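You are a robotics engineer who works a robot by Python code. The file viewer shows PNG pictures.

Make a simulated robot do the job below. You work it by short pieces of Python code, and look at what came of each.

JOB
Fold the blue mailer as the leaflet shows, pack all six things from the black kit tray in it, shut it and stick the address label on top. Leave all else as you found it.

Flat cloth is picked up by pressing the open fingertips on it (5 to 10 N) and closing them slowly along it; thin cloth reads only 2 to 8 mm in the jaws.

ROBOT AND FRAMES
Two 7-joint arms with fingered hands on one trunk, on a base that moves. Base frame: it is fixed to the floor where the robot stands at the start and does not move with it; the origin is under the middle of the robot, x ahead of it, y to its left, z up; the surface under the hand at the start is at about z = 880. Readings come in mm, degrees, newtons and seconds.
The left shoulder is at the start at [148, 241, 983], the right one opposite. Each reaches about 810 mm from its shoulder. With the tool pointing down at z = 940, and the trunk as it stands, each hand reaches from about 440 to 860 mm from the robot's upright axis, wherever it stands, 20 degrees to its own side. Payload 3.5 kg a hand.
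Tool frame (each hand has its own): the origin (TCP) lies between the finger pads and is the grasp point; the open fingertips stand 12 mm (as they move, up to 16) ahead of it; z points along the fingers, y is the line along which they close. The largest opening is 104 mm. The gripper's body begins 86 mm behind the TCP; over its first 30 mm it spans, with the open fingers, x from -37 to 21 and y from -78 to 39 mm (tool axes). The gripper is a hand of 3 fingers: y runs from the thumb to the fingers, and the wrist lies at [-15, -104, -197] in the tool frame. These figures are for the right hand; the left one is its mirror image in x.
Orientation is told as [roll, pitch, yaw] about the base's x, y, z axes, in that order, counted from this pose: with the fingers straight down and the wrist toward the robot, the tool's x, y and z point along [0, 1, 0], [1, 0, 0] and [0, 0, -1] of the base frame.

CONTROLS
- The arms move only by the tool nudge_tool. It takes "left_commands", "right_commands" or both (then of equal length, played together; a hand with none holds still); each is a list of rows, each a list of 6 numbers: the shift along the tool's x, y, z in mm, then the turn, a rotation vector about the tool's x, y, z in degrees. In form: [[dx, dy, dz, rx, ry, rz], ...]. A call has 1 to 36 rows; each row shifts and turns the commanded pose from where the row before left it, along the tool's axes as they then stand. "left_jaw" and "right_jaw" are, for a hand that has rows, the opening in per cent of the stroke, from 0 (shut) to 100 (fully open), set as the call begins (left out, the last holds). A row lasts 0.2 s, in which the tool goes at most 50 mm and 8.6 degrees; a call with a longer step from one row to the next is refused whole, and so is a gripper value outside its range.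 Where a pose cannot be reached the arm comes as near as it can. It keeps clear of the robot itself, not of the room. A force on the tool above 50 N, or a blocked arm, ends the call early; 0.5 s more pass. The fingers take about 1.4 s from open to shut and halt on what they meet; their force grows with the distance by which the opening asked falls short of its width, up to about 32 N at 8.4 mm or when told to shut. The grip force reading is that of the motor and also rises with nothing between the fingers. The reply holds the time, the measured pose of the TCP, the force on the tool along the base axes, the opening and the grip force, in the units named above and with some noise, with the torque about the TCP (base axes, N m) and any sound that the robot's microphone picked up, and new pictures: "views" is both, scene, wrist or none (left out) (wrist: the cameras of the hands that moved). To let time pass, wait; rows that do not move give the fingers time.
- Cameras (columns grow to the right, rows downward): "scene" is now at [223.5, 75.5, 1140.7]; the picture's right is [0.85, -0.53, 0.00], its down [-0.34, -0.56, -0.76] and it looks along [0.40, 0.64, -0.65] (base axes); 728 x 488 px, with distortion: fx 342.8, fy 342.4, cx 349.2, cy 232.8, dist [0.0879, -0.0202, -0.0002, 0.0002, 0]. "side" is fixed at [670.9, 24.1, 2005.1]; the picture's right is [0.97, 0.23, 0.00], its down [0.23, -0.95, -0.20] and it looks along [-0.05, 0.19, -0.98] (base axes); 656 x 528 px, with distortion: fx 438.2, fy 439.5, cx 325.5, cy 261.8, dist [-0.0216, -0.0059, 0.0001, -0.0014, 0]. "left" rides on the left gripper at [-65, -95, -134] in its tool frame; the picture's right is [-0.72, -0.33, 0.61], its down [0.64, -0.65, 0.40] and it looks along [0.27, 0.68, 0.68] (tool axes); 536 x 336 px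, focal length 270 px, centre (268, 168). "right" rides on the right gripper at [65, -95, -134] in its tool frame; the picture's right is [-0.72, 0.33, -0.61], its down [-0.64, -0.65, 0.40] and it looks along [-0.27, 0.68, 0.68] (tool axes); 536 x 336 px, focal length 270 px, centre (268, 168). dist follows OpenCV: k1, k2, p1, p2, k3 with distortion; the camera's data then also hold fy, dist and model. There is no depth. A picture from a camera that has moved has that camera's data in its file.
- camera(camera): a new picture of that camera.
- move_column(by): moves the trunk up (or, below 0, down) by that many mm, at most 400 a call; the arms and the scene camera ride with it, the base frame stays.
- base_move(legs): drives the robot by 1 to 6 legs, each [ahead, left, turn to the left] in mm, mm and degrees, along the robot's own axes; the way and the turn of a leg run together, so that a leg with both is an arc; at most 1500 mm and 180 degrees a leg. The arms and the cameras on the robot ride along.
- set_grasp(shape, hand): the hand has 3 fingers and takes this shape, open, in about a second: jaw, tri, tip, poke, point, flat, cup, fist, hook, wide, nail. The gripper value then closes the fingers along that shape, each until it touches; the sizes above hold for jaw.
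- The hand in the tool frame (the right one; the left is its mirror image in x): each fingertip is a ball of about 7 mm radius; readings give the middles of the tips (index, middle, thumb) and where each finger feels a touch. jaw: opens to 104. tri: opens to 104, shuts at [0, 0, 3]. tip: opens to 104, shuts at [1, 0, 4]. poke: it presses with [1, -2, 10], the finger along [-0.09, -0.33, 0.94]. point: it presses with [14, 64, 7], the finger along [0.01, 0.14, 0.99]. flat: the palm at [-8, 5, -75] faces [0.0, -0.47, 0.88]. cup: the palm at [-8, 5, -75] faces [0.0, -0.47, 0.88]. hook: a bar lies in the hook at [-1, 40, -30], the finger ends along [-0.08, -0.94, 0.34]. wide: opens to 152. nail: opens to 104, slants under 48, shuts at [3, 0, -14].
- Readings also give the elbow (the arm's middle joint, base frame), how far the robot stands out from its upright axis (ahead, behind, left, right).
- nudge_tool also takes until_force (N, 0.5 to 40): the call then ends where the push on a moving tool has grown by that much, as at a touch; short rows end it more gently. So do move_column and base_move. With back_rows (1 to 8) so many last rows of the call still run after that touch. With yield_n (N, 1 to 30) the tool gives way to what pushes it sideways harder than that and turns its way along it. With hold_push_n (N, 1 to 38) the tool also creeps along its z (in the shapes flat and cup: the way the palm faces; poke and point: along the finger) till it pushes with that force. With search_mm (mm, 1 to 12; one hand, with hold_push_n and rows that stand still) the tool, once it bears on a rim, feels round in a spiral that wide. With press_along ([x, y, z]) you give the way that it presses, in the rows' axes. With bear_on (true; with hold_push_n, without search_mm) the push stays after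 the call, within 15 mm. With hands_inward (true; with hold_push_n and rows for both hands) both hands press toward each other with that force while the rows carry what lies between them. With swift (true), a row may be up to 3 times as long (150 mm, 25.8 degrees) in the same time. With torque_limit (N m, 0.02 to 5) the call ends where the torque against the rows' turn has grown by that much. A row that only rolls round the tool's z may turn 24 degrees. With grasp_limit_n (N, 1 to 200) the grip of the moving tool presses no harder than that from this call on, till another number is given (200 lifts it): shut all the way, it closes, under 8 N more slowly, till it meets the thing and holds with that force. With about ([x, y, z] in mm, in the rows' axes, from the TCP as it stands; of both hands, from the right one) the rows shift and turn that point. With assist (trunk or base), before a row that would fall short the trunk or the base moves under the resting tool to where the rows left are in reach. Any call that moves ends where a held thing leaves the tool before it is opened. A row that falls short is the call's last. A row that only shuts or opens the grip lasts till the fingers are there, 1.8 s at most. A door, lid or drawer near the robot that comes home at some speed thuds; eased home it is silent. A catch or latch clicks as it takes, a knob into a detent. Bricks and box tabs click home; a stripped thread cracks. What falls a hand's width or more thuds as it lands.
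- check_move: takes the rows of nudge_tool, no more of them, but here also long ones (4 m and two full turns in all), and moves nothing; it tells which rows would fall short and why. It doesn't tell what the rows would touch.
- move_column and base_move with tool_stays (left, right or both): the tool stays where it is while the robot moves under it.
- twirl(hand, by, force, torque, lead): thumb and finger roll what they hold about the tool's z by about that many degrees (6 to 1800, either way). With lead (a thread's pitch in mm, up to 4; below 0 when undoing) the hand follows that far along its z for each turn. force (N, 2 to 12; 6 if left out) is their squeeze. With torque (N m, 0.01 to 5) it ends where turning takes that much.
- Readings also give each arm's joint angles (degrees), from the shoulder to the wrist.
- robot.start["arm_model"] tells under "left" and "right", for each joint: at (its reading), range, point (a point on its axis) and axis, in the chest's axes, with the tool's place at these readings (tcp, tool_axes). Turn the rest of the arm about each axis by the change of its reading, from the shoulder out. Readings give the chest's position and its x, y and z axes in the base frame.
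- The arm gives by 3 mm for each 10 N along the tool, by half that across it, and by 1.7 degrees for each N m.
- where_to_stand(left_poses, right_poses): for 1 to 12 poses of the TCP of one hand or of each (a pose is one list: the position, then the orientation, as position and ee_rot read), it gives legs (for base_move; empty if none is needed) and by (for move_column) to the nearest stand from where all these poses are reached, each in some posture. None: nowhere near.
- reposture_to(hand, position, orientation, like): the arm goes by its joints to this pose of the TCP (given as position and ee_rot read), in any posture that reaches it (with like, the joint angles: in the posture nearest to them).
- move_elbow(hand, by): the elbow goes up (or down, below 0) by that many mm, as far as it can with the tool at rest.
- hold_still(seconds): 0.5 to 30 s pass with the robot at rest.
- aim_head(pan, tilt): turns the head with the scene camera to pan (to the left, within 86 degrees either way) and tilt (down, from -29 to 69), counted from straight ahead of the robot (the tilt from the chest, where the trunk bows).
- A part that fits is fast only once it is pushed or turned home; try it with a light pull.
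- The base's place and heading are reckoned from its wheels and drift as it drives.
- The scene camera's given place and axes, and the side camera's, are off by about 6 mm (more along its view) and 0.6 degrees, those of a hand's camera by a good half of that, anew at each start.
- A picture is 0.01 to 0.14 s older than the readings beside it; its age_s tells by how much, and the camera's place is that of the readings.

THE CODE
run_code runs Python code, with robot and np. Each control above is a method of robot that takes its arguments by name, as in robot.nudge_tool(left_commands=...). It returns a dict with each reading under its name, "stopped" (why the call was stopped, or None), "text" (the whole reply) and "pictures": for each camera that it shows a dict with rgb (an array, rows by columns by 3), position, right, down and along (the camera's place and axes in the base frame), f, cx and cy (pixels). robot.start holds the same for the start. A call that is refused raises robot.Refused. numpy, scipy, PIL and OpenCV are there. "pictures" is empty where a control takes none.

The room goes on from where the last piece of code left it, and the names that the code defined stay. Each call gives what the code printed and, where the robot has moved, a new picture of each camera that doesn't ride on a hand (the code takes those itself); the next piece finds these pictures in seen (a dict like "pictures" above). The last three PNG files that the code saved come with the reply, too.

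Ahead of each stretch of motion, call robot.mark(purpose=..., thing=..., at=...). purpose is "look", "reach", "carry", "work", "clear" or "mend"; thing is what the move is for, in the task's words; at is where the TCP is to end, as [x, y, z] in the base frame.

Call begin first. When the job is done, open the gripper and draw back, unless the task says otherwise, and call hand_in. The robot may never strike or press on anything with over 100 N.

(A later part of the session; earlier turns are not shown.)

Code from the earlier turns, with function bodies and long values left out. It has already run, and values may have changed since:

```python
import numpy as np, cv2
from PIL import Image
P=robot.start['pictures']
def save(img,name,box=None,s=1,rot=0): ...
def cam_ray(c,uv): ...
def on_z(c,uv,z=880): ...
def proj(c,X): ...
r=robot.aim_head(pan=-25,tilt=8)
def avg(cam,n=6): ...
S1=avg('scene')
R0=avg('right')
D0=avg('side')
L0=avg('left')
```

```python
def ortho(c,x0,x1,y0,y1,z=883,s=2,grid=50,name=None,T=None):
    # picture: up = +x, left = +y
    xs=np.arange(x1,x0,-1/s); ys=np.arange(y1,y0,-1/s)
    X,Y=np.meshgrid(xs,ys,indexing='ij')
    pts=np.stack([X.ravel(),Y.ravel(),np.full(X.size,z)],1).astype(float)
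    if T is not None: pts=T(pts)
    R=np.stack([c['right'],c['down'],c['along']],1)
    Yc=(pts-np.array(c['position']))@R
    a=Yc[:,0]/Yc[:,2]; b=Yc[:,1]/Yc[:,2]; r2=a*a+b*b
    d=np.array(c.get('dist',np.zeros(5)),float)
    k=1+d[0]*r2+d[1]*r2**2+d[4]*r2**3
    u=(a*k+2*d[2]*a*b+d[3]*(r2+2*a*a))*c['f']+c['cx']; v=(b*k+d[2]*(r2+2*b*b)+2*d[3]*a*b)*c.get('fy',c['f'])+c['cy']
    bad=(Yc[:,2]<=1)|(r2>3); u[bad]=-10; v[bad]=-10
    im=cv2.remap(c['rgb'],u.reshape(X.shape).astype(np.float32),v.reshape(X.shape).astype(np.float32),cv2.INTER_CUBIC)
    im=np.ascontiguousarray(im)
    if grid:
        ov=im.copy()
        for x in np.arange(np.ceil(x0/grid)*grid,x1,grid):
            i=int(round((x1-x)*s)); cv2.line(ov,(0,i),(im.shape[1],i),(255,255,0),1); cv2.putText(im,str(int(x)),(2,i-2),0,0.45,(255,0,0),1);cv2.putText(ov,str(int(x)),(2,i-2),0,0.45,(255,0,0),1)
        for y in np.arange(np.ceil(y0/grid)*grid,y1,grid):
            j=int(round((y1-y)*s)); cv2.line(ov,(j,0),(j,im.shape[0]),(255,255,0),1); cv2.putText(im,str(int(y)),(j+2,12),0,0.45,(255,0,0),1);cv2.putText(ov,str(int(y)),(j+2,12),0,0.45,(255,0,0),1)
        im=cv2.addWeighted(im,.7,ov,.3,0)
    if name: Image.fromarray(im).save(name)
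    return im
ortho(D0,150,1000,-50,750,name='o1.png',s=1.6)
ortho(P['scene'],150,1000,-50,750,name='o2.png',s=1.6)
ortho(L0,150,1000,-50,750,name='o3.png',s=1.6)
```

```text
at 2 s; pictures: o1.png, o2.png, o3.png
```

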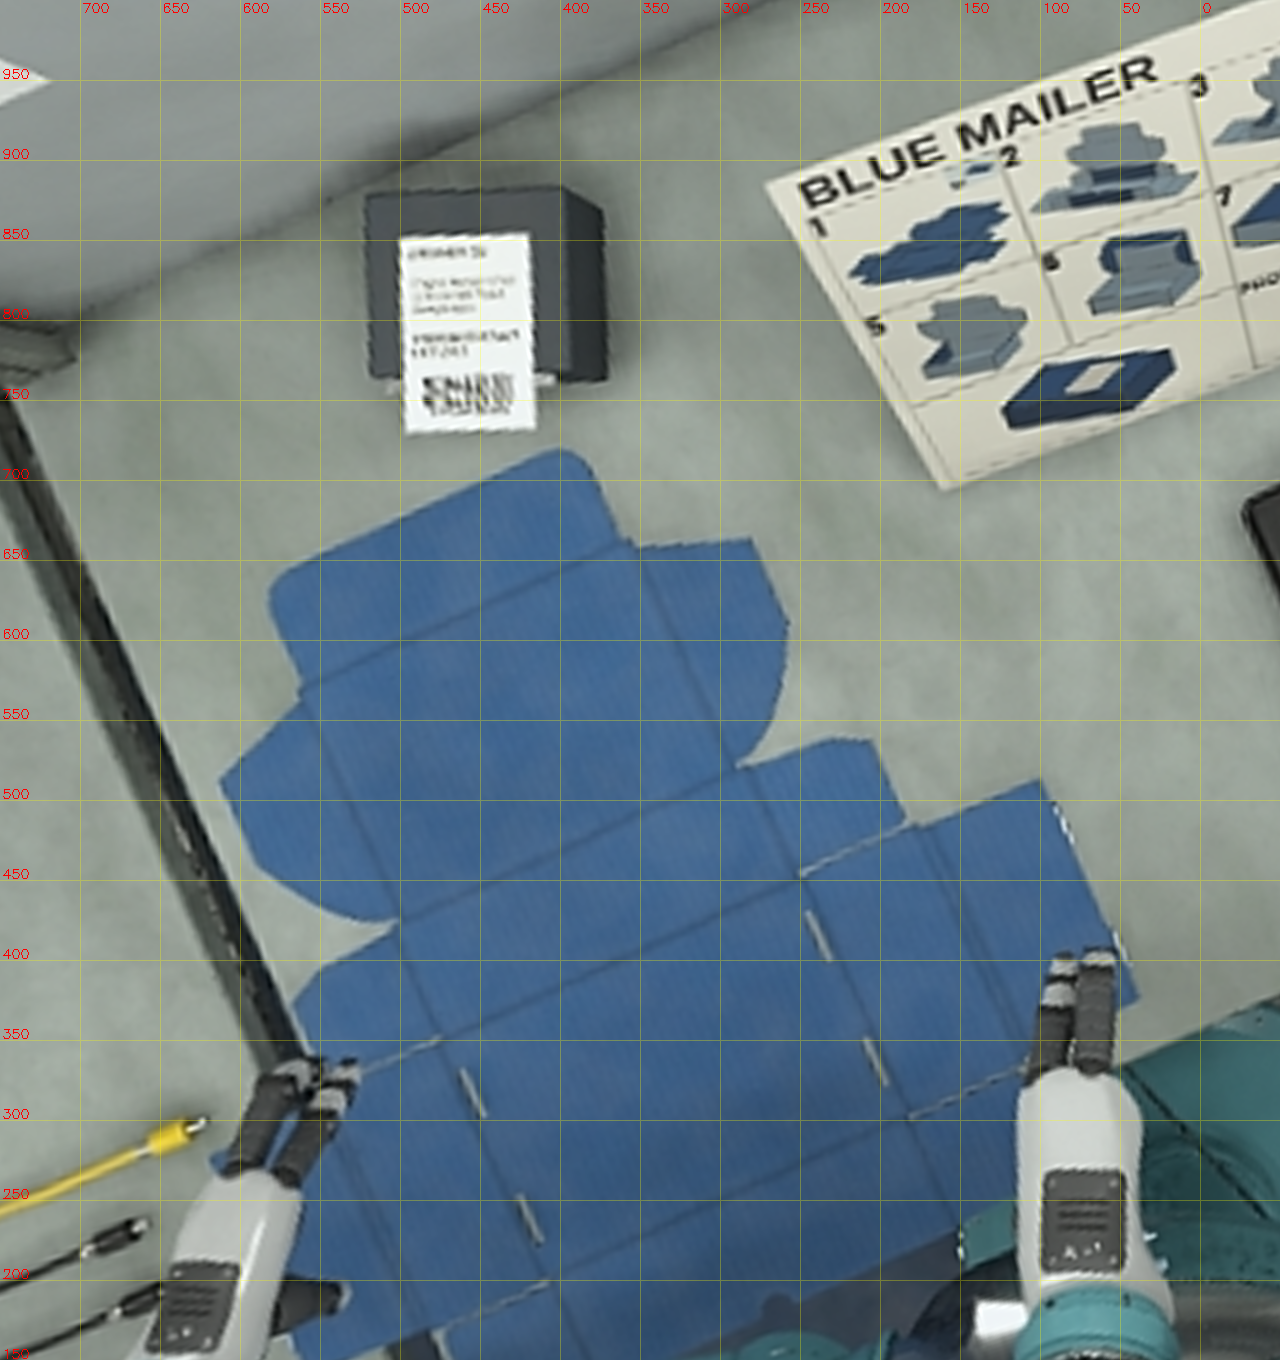

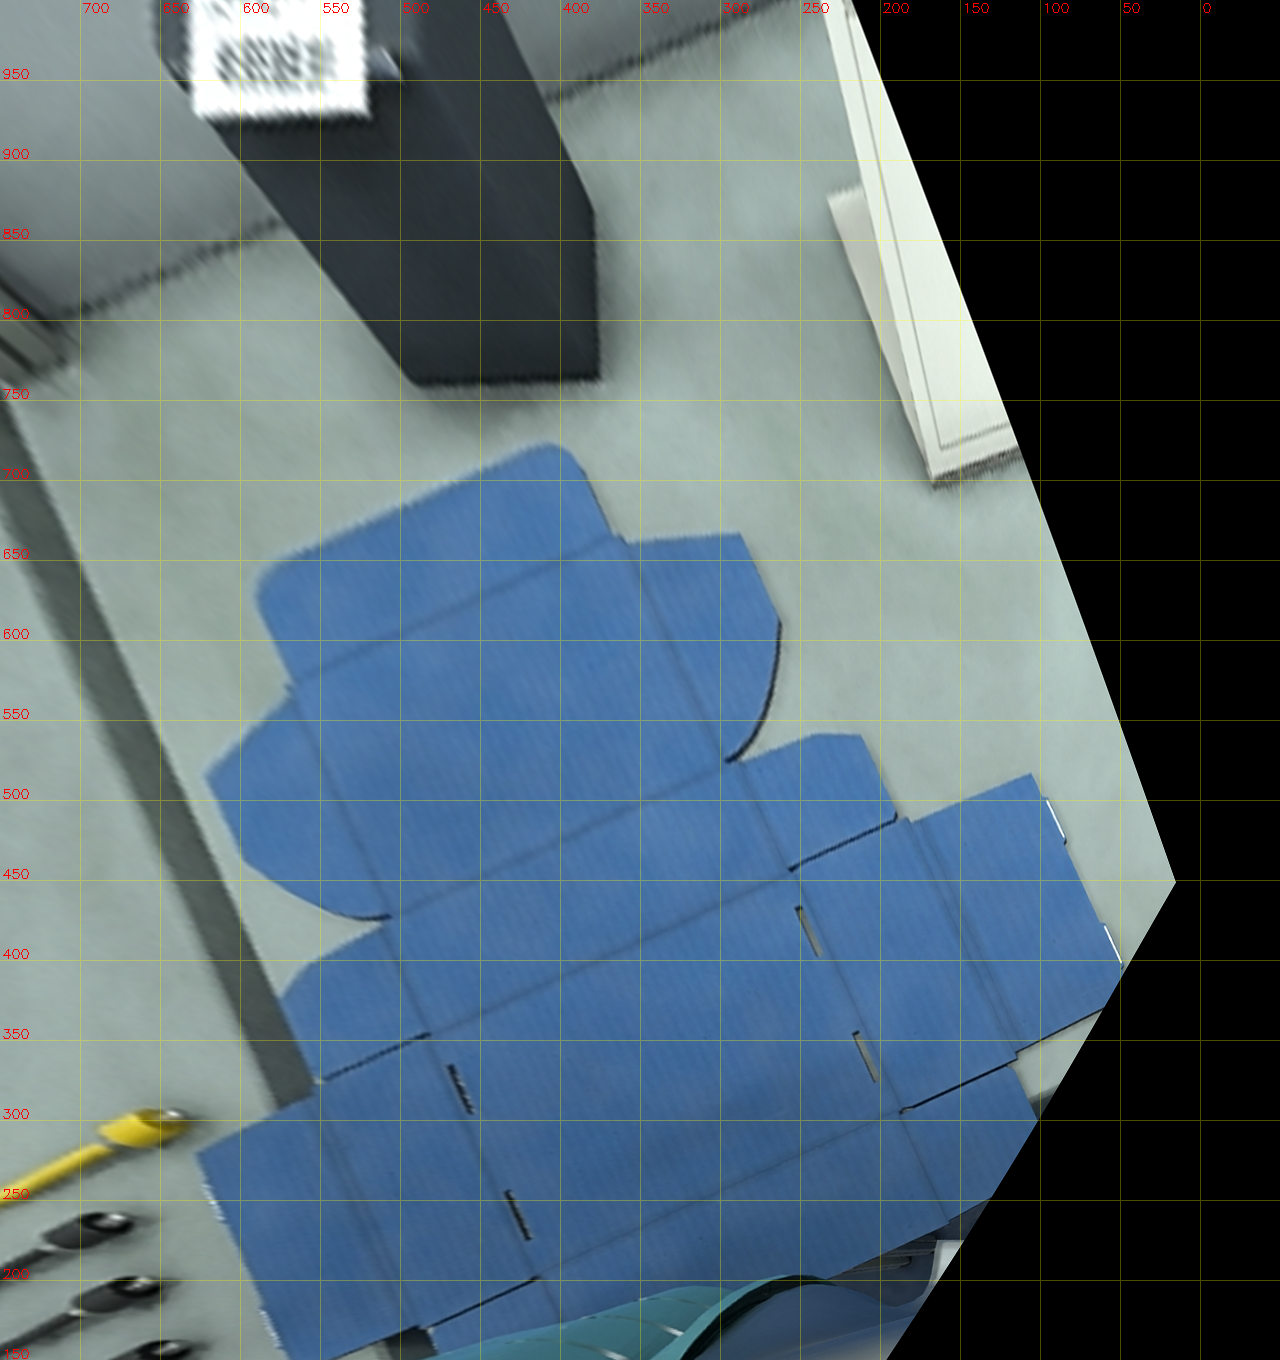

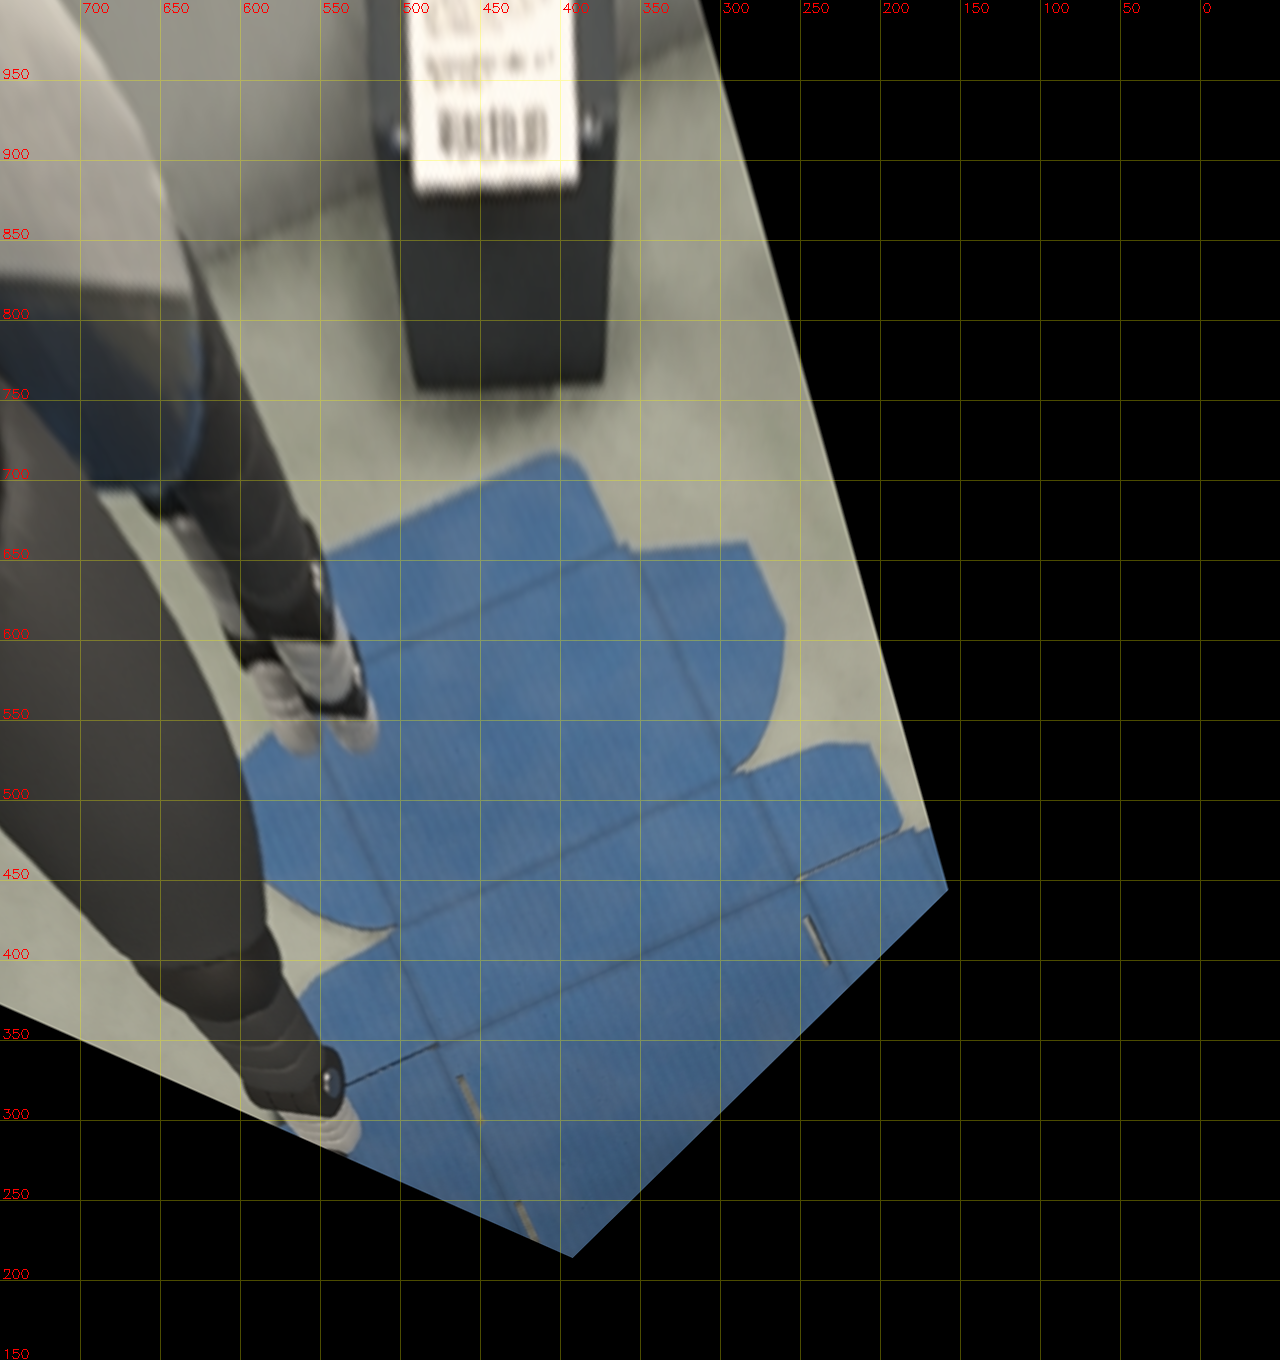

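```python
def Rz(a):
    a=np.radians(a); return np.array([[np.cos(a),-np.sin(a),0],[np.sin(a),np.cos(a),0],[0,0,1]])
W0=np.array([326,329,0.]); Wa=24.7
def w2b(p): return np.array(p,float)@Rz(Wa).T+W0
def b2w(p): return (np.array(p,float)-W0)@Rz(Wa)
ortho(D0,-250,450,-330,330,name='o1.png',s=2,T=w2b)
ortho(P['scene'],-250,450,-330,330,name='o2.png',s=2,T=w2b)
ortho(D0,-650,700,-1150,600,name='o3.png',s=0.8,T=w2b,grid=100,z=880)
```

```text
at 2 s; pictures: o1.png, o2.png, o3.png
```

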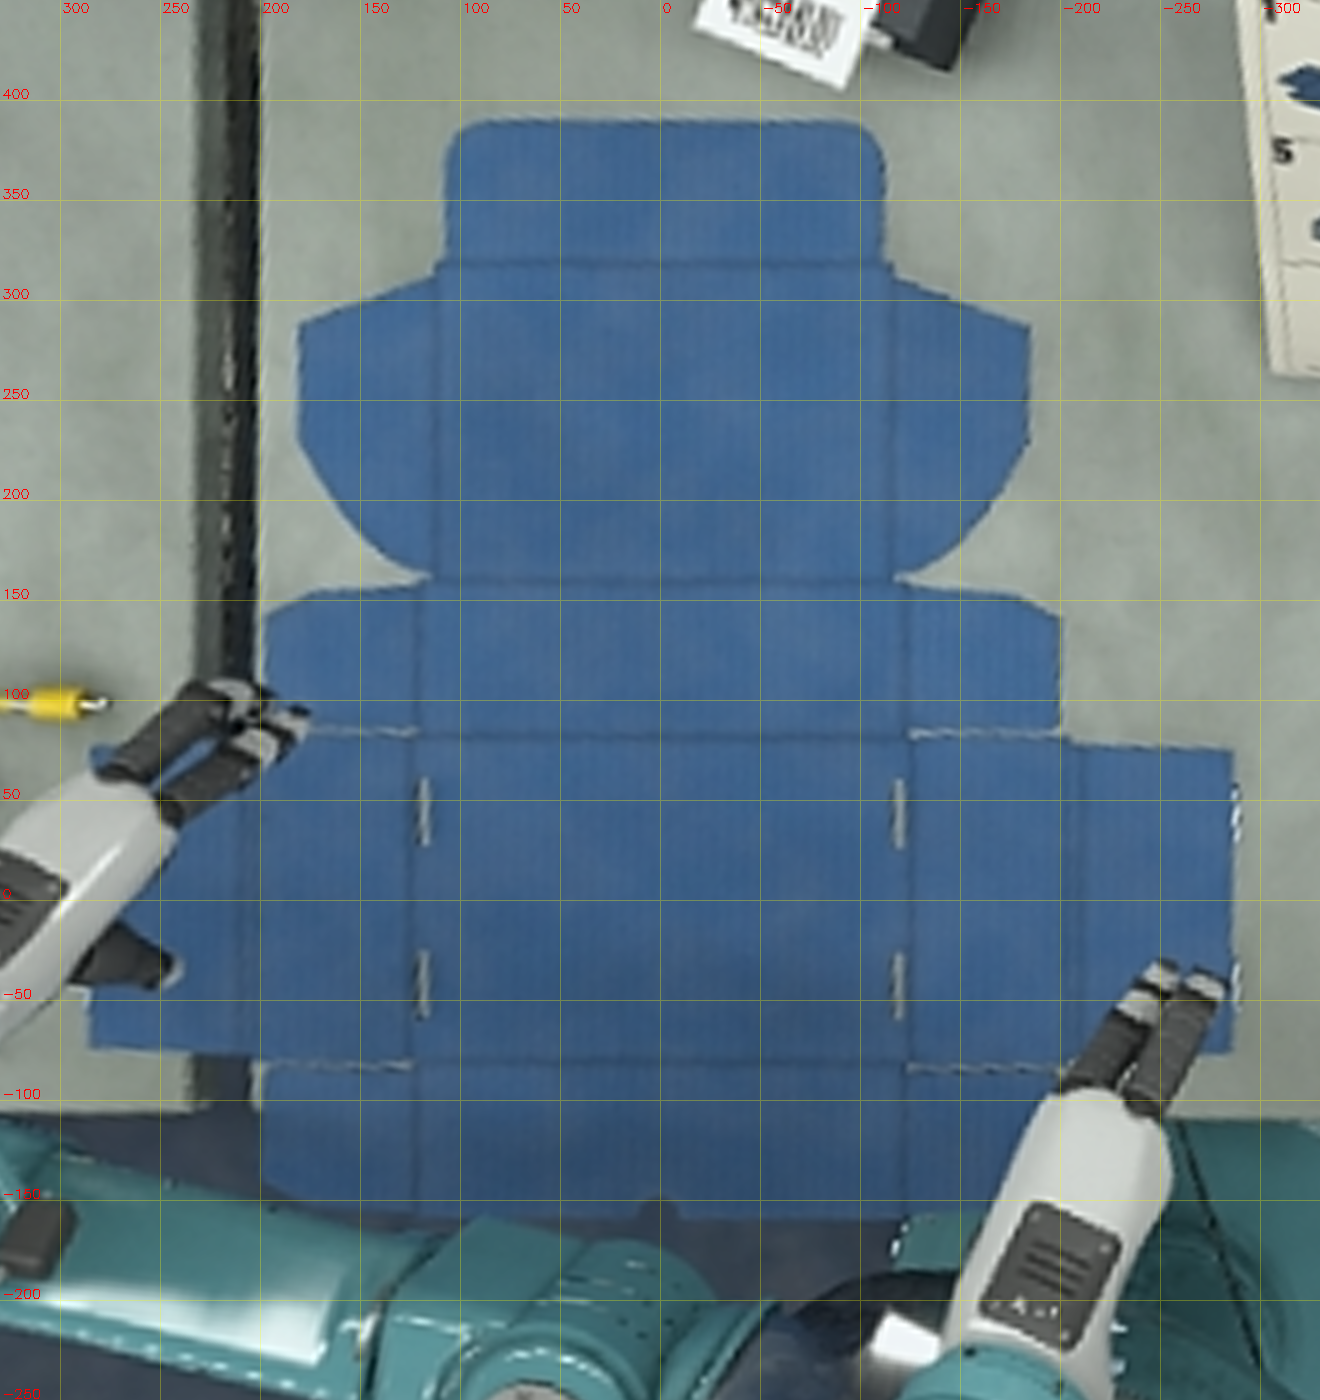

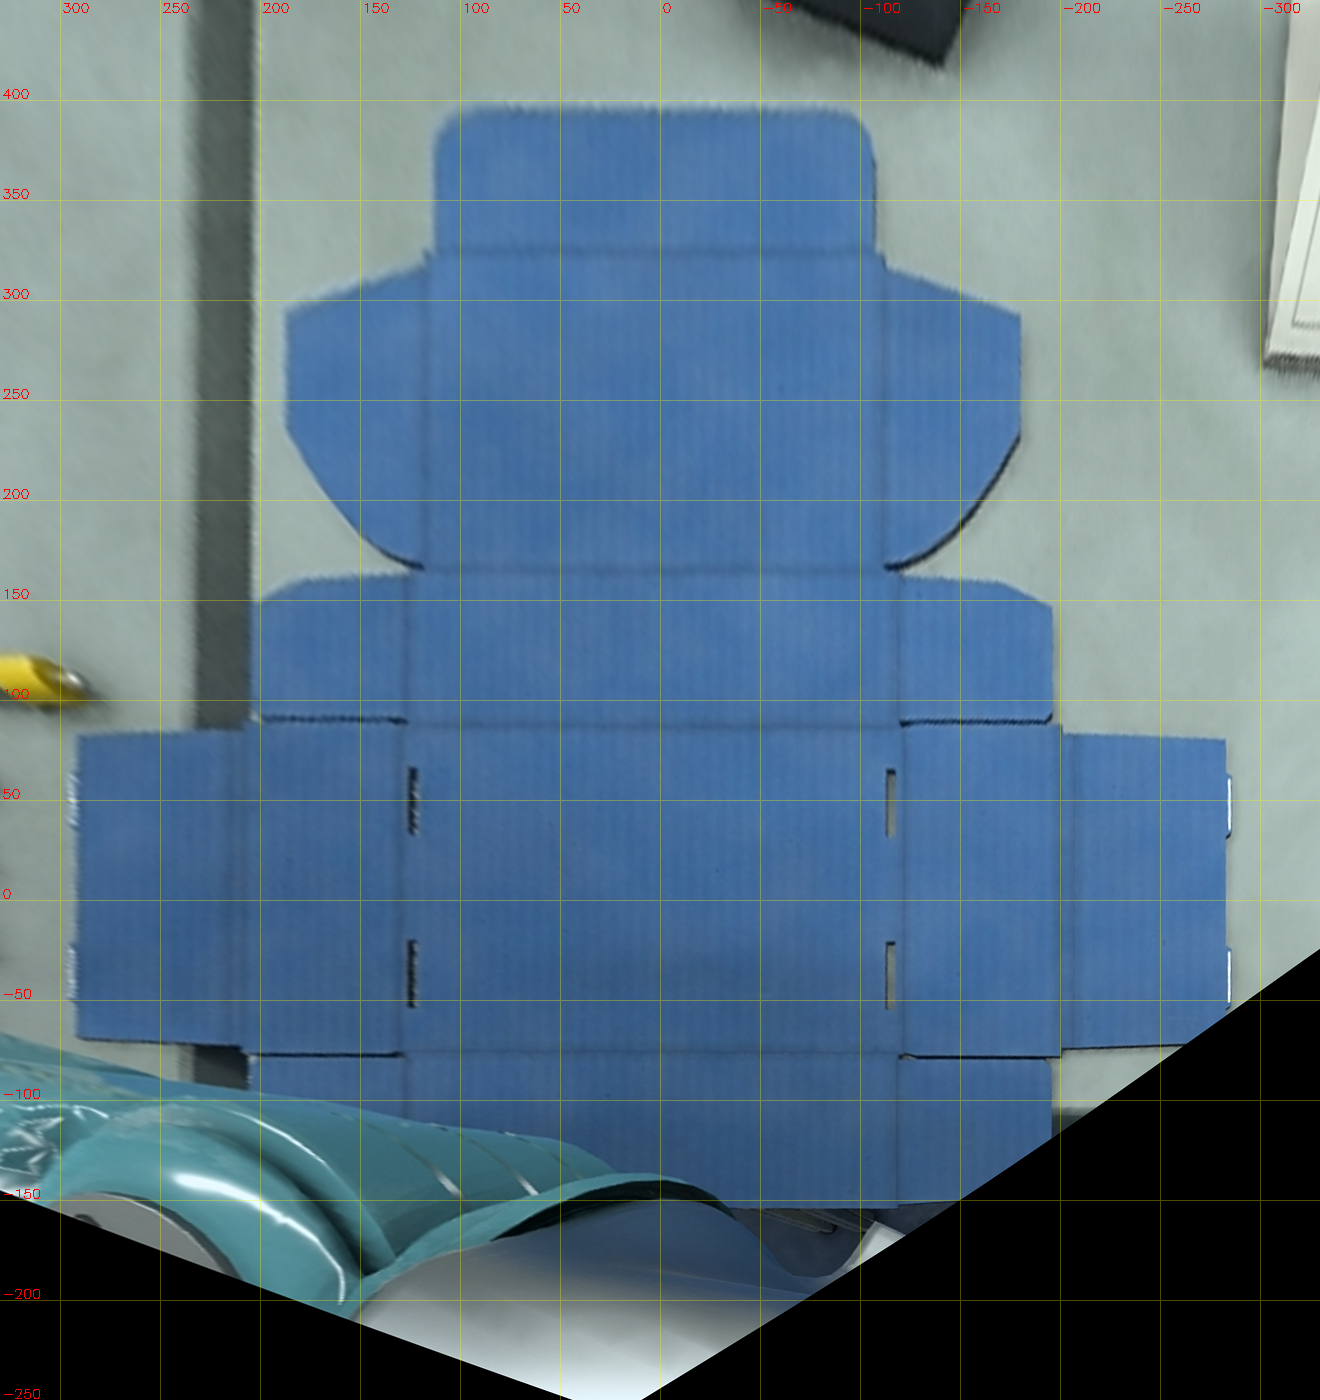

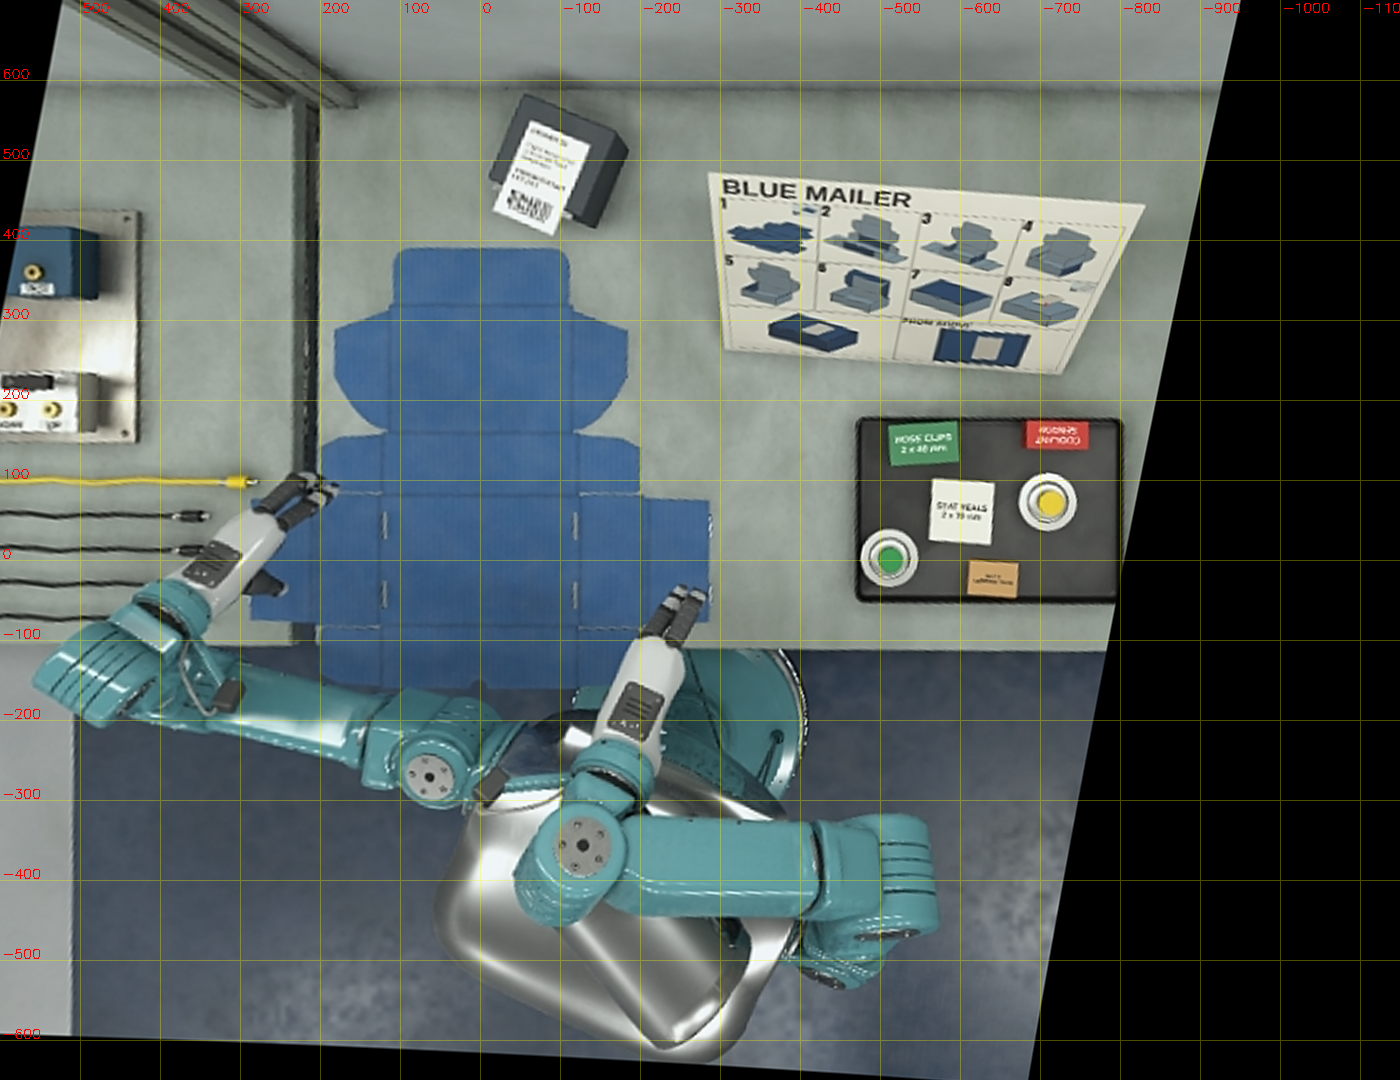

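```python
lib=r'''
import numpy as np, cv2
from PIL import Image
from scipy.spatial.transform import Rotation as Rot, Slerp
from scipy.optimize import least_squares
R00=np.array([[0,1,0],[1,0,0],[0,0,-1.]]).T
def rpy2R(e): return Rot.from_euler('xyz',e,degrees=True).as_matrix()@R00
def R2rpy(R): return Rot.from_matrix(R@R00.T).as_euler('xyz',degrees=True)
def rv(v): return Rot.from_rotvec(np.radians(np.array(v,float))).as_matrix()
def Rx(a): return rv([a,0,0])
def Ry(a): return rv([0,a,0])
def unit(v): v=np.array(v,float); return v/np.linalg.norm(v)
AM=robot.start['arm_model']
def fk(h,q):
    m=AM[h]; R=np.eye(3); t=np.zeros(3); pts=[]
    for i in range(7):
        a=unit(m['axis'][i]); p=np.array(m['point'][i],float)
        pts.append(R@p+t)
        th=np.radians(q[i]-m['at'][i]); K=np.array([[0,-a[2],a[1]],[a[2],0,-a[0]],[-a[1],a[0],0]])
        Ri=np.eye(3)+np.sin(th)*K+(1-np.cos(th))*K@K
        t=t+R@(p-Ri@p); R=R@Ri
    return R@np.array(m['tcp'])+t, R@np.array(m['tool_axes']).T, np.array(pts)
def ik(h,p,R,q0,w=0.02,qref=None):
    rg=np.array(AM[h]['range']); lo=rg[:,0]+2; hi=rg[:,1]-2
    q0=np.clip(np.array(q0,float),lo+.1,hi-.1); qr=q0 if qref is None else np.array(qref,float)
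    def f(q):
        P_,R_,_=fk(h,q)
        return np.r_[P_-p,200*Rot.from_matrix(R_@R.T).as_rotvec(),w*(q-qr)]
    s=least_squares(f,q0,bounds=(lo,hi),max_nfev=60)
    return s.x,np.linalg.norm(s.fun[:6])
'''
open('lib0.py','w').write(lib); exec(lib)
st=robot.start
Cp=np.array(st['chest position']); CR=np.array(st['chest axes']).T
for h in ('left','right'):
    p,R,pts=fk(h,st[h+'_joint angles']); print(CR@p+Cp,R2rpy(CR@R)); print(np.round(pts@CR.T+Cp))
print(b2w([1,2.7,0]))
r=robot.check_move(left_commands=[[0,100,0,0,0,0]]); print(r['text'])
for name,poses in dict(a=[list(w2b([0,60,890]))+[0,0,24.7]]).items():
    print(robot.where_to_stand(left_poses=poses,right_poses=[list(w2b([-170,-40,860]))+[0,-45,24.7],list(w2b([250,-190,890]))+[30,0,114.7]])['text'])
save(D0['rgb'],'a.png',(120,25,270,160),6)
save(D0['rgb'],'b.png',(50,230,250,350),6)
```

```text
[ 319.61346123  467.22065995 1046.52763576] [0.03129719 0.02649632 0.07040584]
[[ 148.  172.  983.]
 [ 148.  239.  983.]
 [ 129.  327.  979.]
 [  97.  537.  996.]
 [ 134.  538. 1082.]
 [ 215.  482. 1244.]
 [ 248.  482. 1200.]]
[ 403.53681689   62.96357565 1157.09472199] [-0.02971771  0.02422918  0.04274678]
[[ 148. -175.  983.]
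 [ 148. -242.  983.]
 [ 205. -236. 1053.]
 [ 327. -197. 1223.]
 [ 332. -122. 1278.]
 [ 299.   48. 1354.]
 [ 332.   48. 1311.]]
[-431.61518388 -160.63941934    0.        ]
every row is in reach
left fingertips at the last pose, as now bent (base frame): [[478.0, 462.0, 1044.0], [479.0, 479.0, 1043.0], [361.0, 468.0, 1045.0]]
legs: None
by: None
at 2 s; pictures: scene, side, a.png, b.png
```

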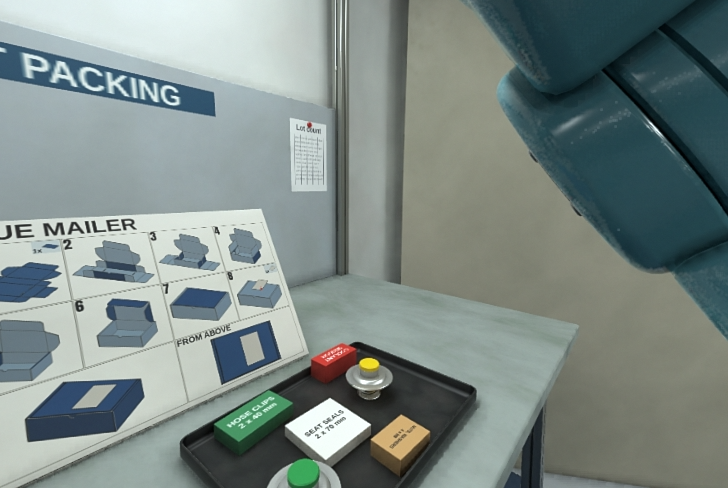

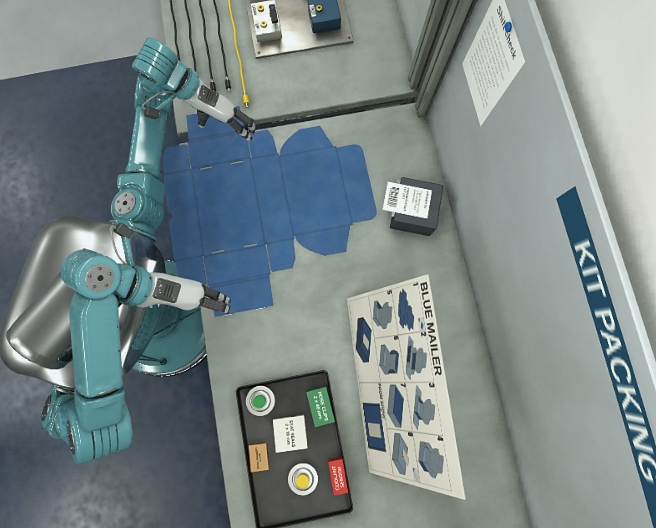

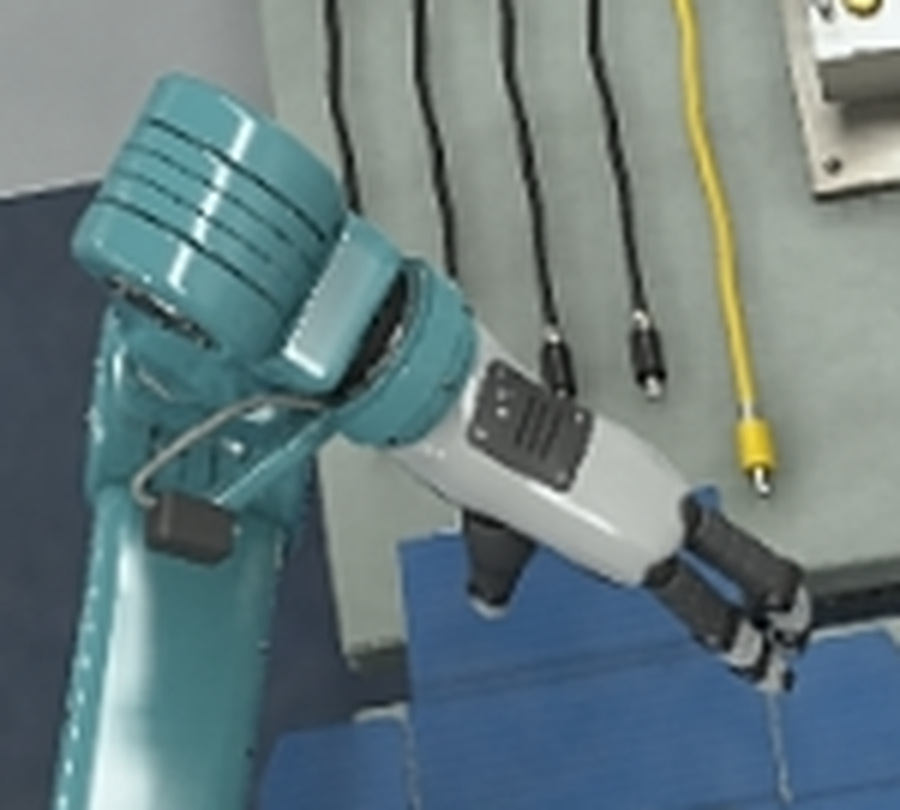

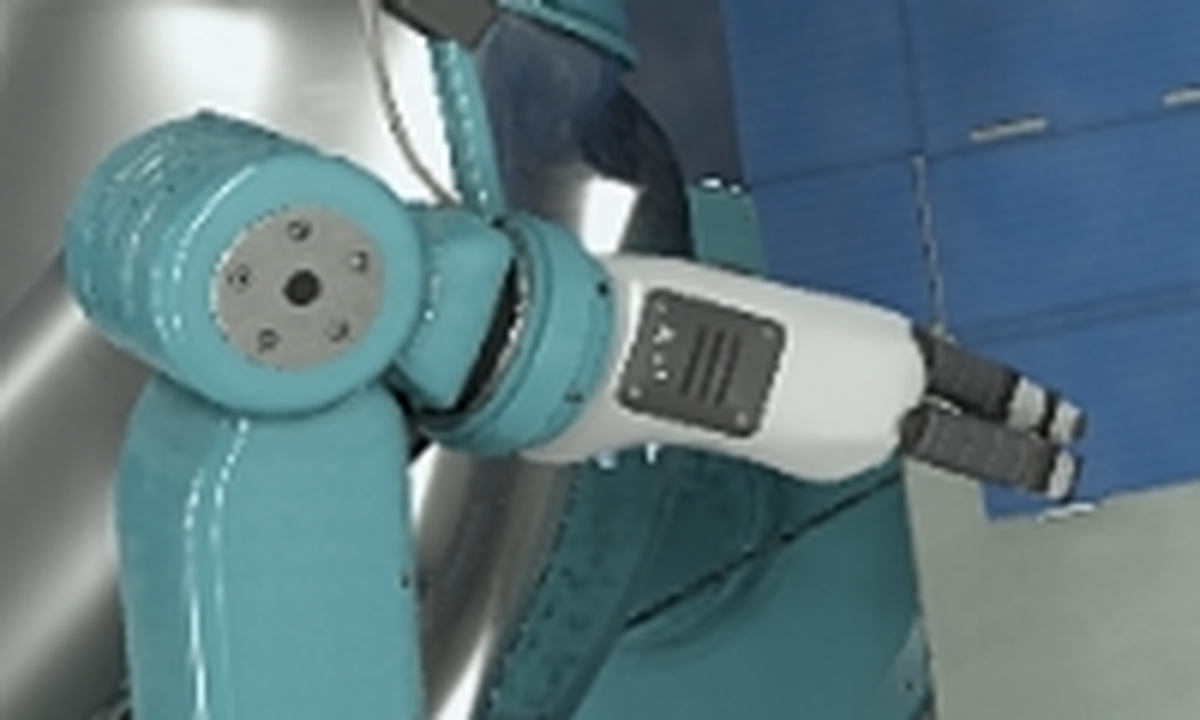

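```python
robot.mark(purpose='reach',thing='blue mailer',at=[320,469,1330])
r=robot.move_column(by=290)
print(r['text'])
```

```text
time: 6.0
left_position: [319.8, 468.4, 1336.0]
left_ee_rot: [0.0, 0.0, 0.0]
left_contact_force: [0.3, -0.5, 0.1]
left_moment: [-0.02, -0.01, 0.02]
left_gripper_width: 103.6
left_grasp_force: 0.0
left_shape: jaw
left_fingertips: [[-5.4, 58.2, 3.0], [11.5, 59.2, 4.0], [0.6, -58.7, 1.8]]
left_joint angles: [-29.7, 91.0, 90.9, 106.8, 96.3, -108.9, 18.8]
left_elbow: [66.9, 543.4, 1303.0]
right_position: [404.7, 64.4, 1446.1]
right_ee_rot: [0.1, 0.1, 0.0]
right_contact_force: [-0.6, 0.6, 0.0]
right_moment: [0.0, 0.02, 0.01]
right_gripper_width: 103.8
right_grasp_force: 0.0
right_shape: jaw
right_fingertips: [[5.2, 58.1, 2.8], [-10.3, 58.9, 3.8], [-0.6, -58.0, 1.4]]
right_joint angles: [142.0, -5.4, -75.8, 59.5, -87.3, 106.7, -113.3]
right_elbow: [245.4, -184.2, 1498.3]
trunk travel left (down, up): [-374.0, 380.0]
robot x, y, heading: [1.0, 2.7, 0.1]
stands out: [480.0, 240.0, 599.0, 298.0]
chest position: [27.5, -0.8, 1278.8]
chest axes: [[0.997, 0.0, -0.0771], [0.0, 1.0, 0.0001], [0.0771, -0.0001, 0.997]]
head pan, tilt: [-25.0, 8.0]
at 6 s; pictures: scene, side
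```

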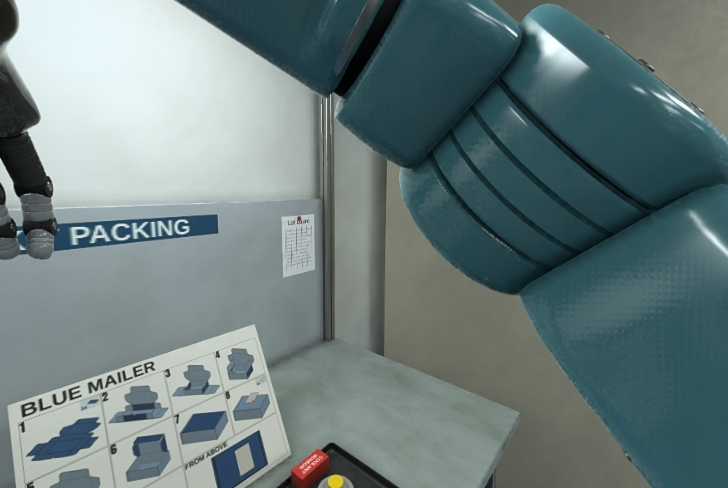

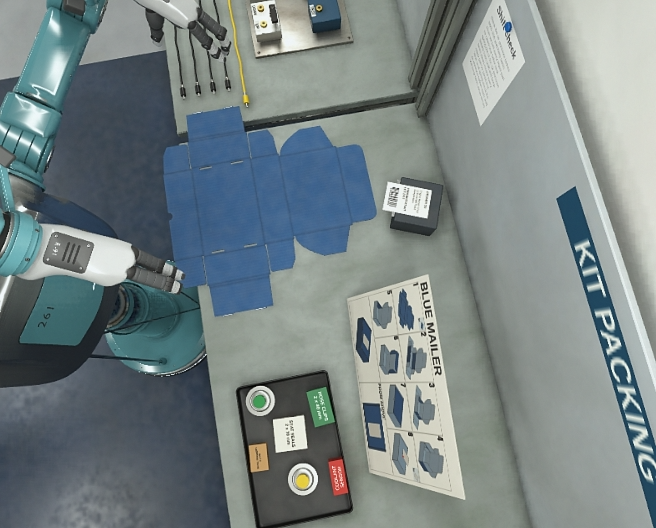

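```python
def ori(yaw,tilt=0,roll=0):
    # W frame. yaw: heading of thumb->fingers; tilt: fingers lean forward; roll: about the heading axis
    return Rz(yaw)@Rx(roll)@Ry(-tilt)@R00
THUMB=np.array([0,-58.5,2.]); 
def reach(h,p,R,ub=-420,vb=0,zc=1279,xo=27,bow=4.4,verbose=True):
    C=np.array([ub+xo,vb,zc]); CRw=Ry(bow)
    best=None
    for q0 in ([20,20,0,80,0,0,0],[0,40,40,90,60,-60,0],[40,30,-40,90,-60,60,0],[30,50,60,80,-60,40,0],[30,50,-60,80,60,-40,0]):
        q,e=ik(h,CRw.T@(np.array(p)-C),CRw.T@R,q0)
        el=CRw@fk(h,q)[2][3]+C
        if verbose: print('  ',h,np.round(q),round(e,1),np.round(el))
    return
print(np.round(fk('left',[0]*7)[2])); print(np.round(fk('right',[0]*7)[2]))
print(np.round(fk('left',[0,0,0,90,0,0,0])[2]),R2rpy(fk('left',[0,0,0,90,0,0,0])[1])); print(np.round(fk('right',[0,0,0,90,0,0,0])[2]),R2rpy(fk('right',[0,0,0,90,0,0,0])[1]))
for nm,h,tip,R in [('hold','left',(0,120,893),ori(-90,0)),('front','right',(-152,-30,868),ori(35,50)),('dust','right',(240,-185,885),ori(60,30)),('side','right',(0,-290,885),ori(90,30)),('roll','right',(0,-180,930),ori(90,0))]:
    p=np.array(tip)-R@THUMB; print(nm,np.round(p),'wrist',np.round(p+R@np.array([-15 if h=='right' else 15,-104,-197]))); reach(h,p,R)
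```

```text
[[  20.  174.    0.]
 [  20.  240.    0.]
 [  20.  240.  -90.]
 [  49.  241. -302.]
 [  20.  241. -391.]
 [  20.  241. -580.]
 [  20.  241. -635.]]
[[  20. -174.    0.]
 [  20. -240.    0.]
 [  20. -241.  -91.]
 [  49. -241. -302.]
 [  20. -241. -391.]
 [  20. -241. -580.]
 [  20. -241. -635.]]
[[  20.  174.    0.]
 [  20.  240.    0.]
 [  20.  240.  -90.]
 [  49.  241. -302.]
 [ 138.  240. -330.]
 [ 327.  240. -330.]
 [ 382.  241. -330.]] [ 7.51105338e-03 -5.30025216e+01 -4.99918439e-03]
[[  20. -174.    0.]
 [  20. -240.    0.]
 [  20. -241.  -91.]
 [  49. -241. -302.]
 [ 138. -241. -330.]
 [ 327. -241. -330.]
 [ 382. -241. -330.]] [-1.22126840e-03 -5.30041968e+01 -1.14572753e-02]
hold [  0.  62. 895.] wrist [  15.  166. 1092.]
   left [ 34.  19. -37.  94.  61. -83. -50.] 0.0 [-210.  321. 1035.]
   left [ 30.  12. -28.  94.  55. -90. -54.] 0.0 [-224.  292. 1019.]
   left [  44.   28.  -54.   94. -108.   70.  136.] 0.0 [-184.  362. 1074.]
   left [  25.    2.  -16.   94. -136.   99.  118.] 0.0 [-239.  244. 1006.]
   left [ 51.  32. -64.  94.  78. -63. -42.] 0.0 [-169.  377. 1100.]
front [-122.   -9.  914.] wrist [-292. -147.  961.]
   right [-29.  16. -32. 120.  -3.   3.  -3.] 0.0 [-515. -307. 1018.]
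   right [ -40.  -13.  -11.  120.   87.  -33. -108.] 0.1 [-558. -168. 1048.]
   right [-30.  14. -30. 120. -33.   3.  26.] 0.0 [-519. -301. 1019.]
   right [-32.  10. -27. 120. -69.   8.  60.] 0.1 [-531. -280. 1022.]
   right [-28.  17. -33. 120.  30.   3. -35.] 0.0 [-510. -314. 1017.]
dust [ 265. -142.  916.] wrist [ 184. -313. 1035.]
   right [ 65.   8. -24.  12. 100. -55. -99.] 20.5 [ -98. -273. 1155.]
   right [ 65.   6.   6.  11.  70. -59. -99.] 20.5 [ -98. -273. 1155.]
   right [ 68.  11. -66.  11. -37.  52.  78.] 20.5 [ -98. -273. 1156.]
   right [ 66.   9. -25.  11. -79.  55.  81.] 20.5 [ -98. -273. 1156.]
   right [  66.   10.  -38.   11.  114.  -54. -100.] 20.5 [ -98. -273. 1156.]
side [   0. -240.  916.] wrist [  15. -429. 1035.]
   right [ 41.  54. -55.  75. -44.  70.  79.] 0.0 [-244. -472. 1131.]
   right [  24.   22.    8.   75.   86. -105.  -88.] 0.0 [-255. -357. 1024.]
   right [ 40.  54. -53.  75. -45.  70.  79.] 0.0 [-245. -471. 1129.]
   right [ 24.  36. -12.  75. -75.  90.  91.] 0.0 [-264. -415. 1055.]
   right [ 27.  43. -23.  75. 114. -83. -92.] 0.0 [-262. -437. 1076.]
roll [   0. -122.  932.] wrist [  15. -226. 1129.]
   right [ 34.  27. -31. 100.  69. -88. -50.] 0.0 [-215. -365. 1051.]
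   right [ 30.  20. -22. 100.  62. -96. -54.] 0.0 [-224. -333. 1031.]
   right [  43.   37.  -47.  100. -101.   75.  134.] 0.0 [-198. -404. 1092.]
   right [  28.   15.  -17.  100. -123.  101.  123.] 0.0 [-229. -308. 1020.]
   right [ 51.  41. -58. 100.  84. -68. -45.] 0.0 [-186. -420. 1120.]
at 6 s; pictures: none, as the robot has not moved
```

```python
last=r
def leg_to(u,v,hd=0):
    x,y,h=last['robot x, y, heading']; t=w2b([u,v,0]); d=Rz(-h)[:2,:2]@(t[:2]-[x,y]); th=np.radians(Wa+hd-h)
    if abs(th)>1e-3:
        V=np.array([[np.sin(th),-(1-np.cos(th))],[1-np.cos(th),np.sin(th)]])/th; d=np.linalg.solve(V,d)
    return [float(d[0]),float(d[1]),float(np.degrees(th))]
lg=leg_to(-415,0); print(lg)
robot.mark(purpose='reach',thing='blue mailer',at=list(w2b([-95,465,1336])))
last=robot.base_move(legs=[lg]); print(last['stopped'],last['robot x, y, heading'])
last=robot.aim_head(pan=0,tilt=52); print(last['text'])
```

```text
[-18.126191187575525, 161.73095732752603, 24.6]
None [-52.1, 151.6, 24.2]
time: 9.8
left_position: [45.9, 709.9, 1336.8]
left_ee_rot: [0.0, 0.0, 24.5]
left_contact_force: [-0.7, 0.4, 0.1]
left_moment: [0.02, 0.05, -0.03]
left_gripper_width: 103.6
left_grasp_force: 0.1
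left_shape: jaw
left_fingertips: [[-5.4, 58.2, 3.0], [11.5, 59.2, 4.0], [0.6, -58.7, 1.8]]
left_joint angles: [-29.6, 91.0, 91.0, 106.8, 96.3, -108.9, 18.8]
left_elbow: [-217.3, 673.9, 1305.7]
right_position: [289.6, 378.9, 1444.5]
right_ee_rot: [0.0, 0.0, 24.6]
right_contact_force: [-0.2, 0.1, 0.2]
right_moment: [0.01, 0.0, 0.04]
right_gripper_width: 103.8
right_grasp_force: 0.2
right_shape: jaw
right_fingertips: [[5.2, 58.1, 2.8], [-10.3, 58.9, 3.8], [-0.6, -58.0, 1.4]]
right_joint angles: [142.0, -5.6, -75.8, 59.4, -87.4, 106.6, -113.3]
right_elbow: [247.2, 87.0, 1502.2]
trunk travel left (down, up): [-372.0, 382.0]
robot x, y, heading: [-52.2, 151.7, 24.2]
stands out: [480.0, 240.0, 599.0, 298.0]
chest position: [-25.5, 161.3, 1276.8]
chest axes: [[0.9065, 0.415, -0.0772], [-0.4163, 0.9092, 0.0], [0.0702, 0.0322, 0.997]]
head pan, tilt: [0.0, 52.0]
at 10 s; pictures: scene, side
```

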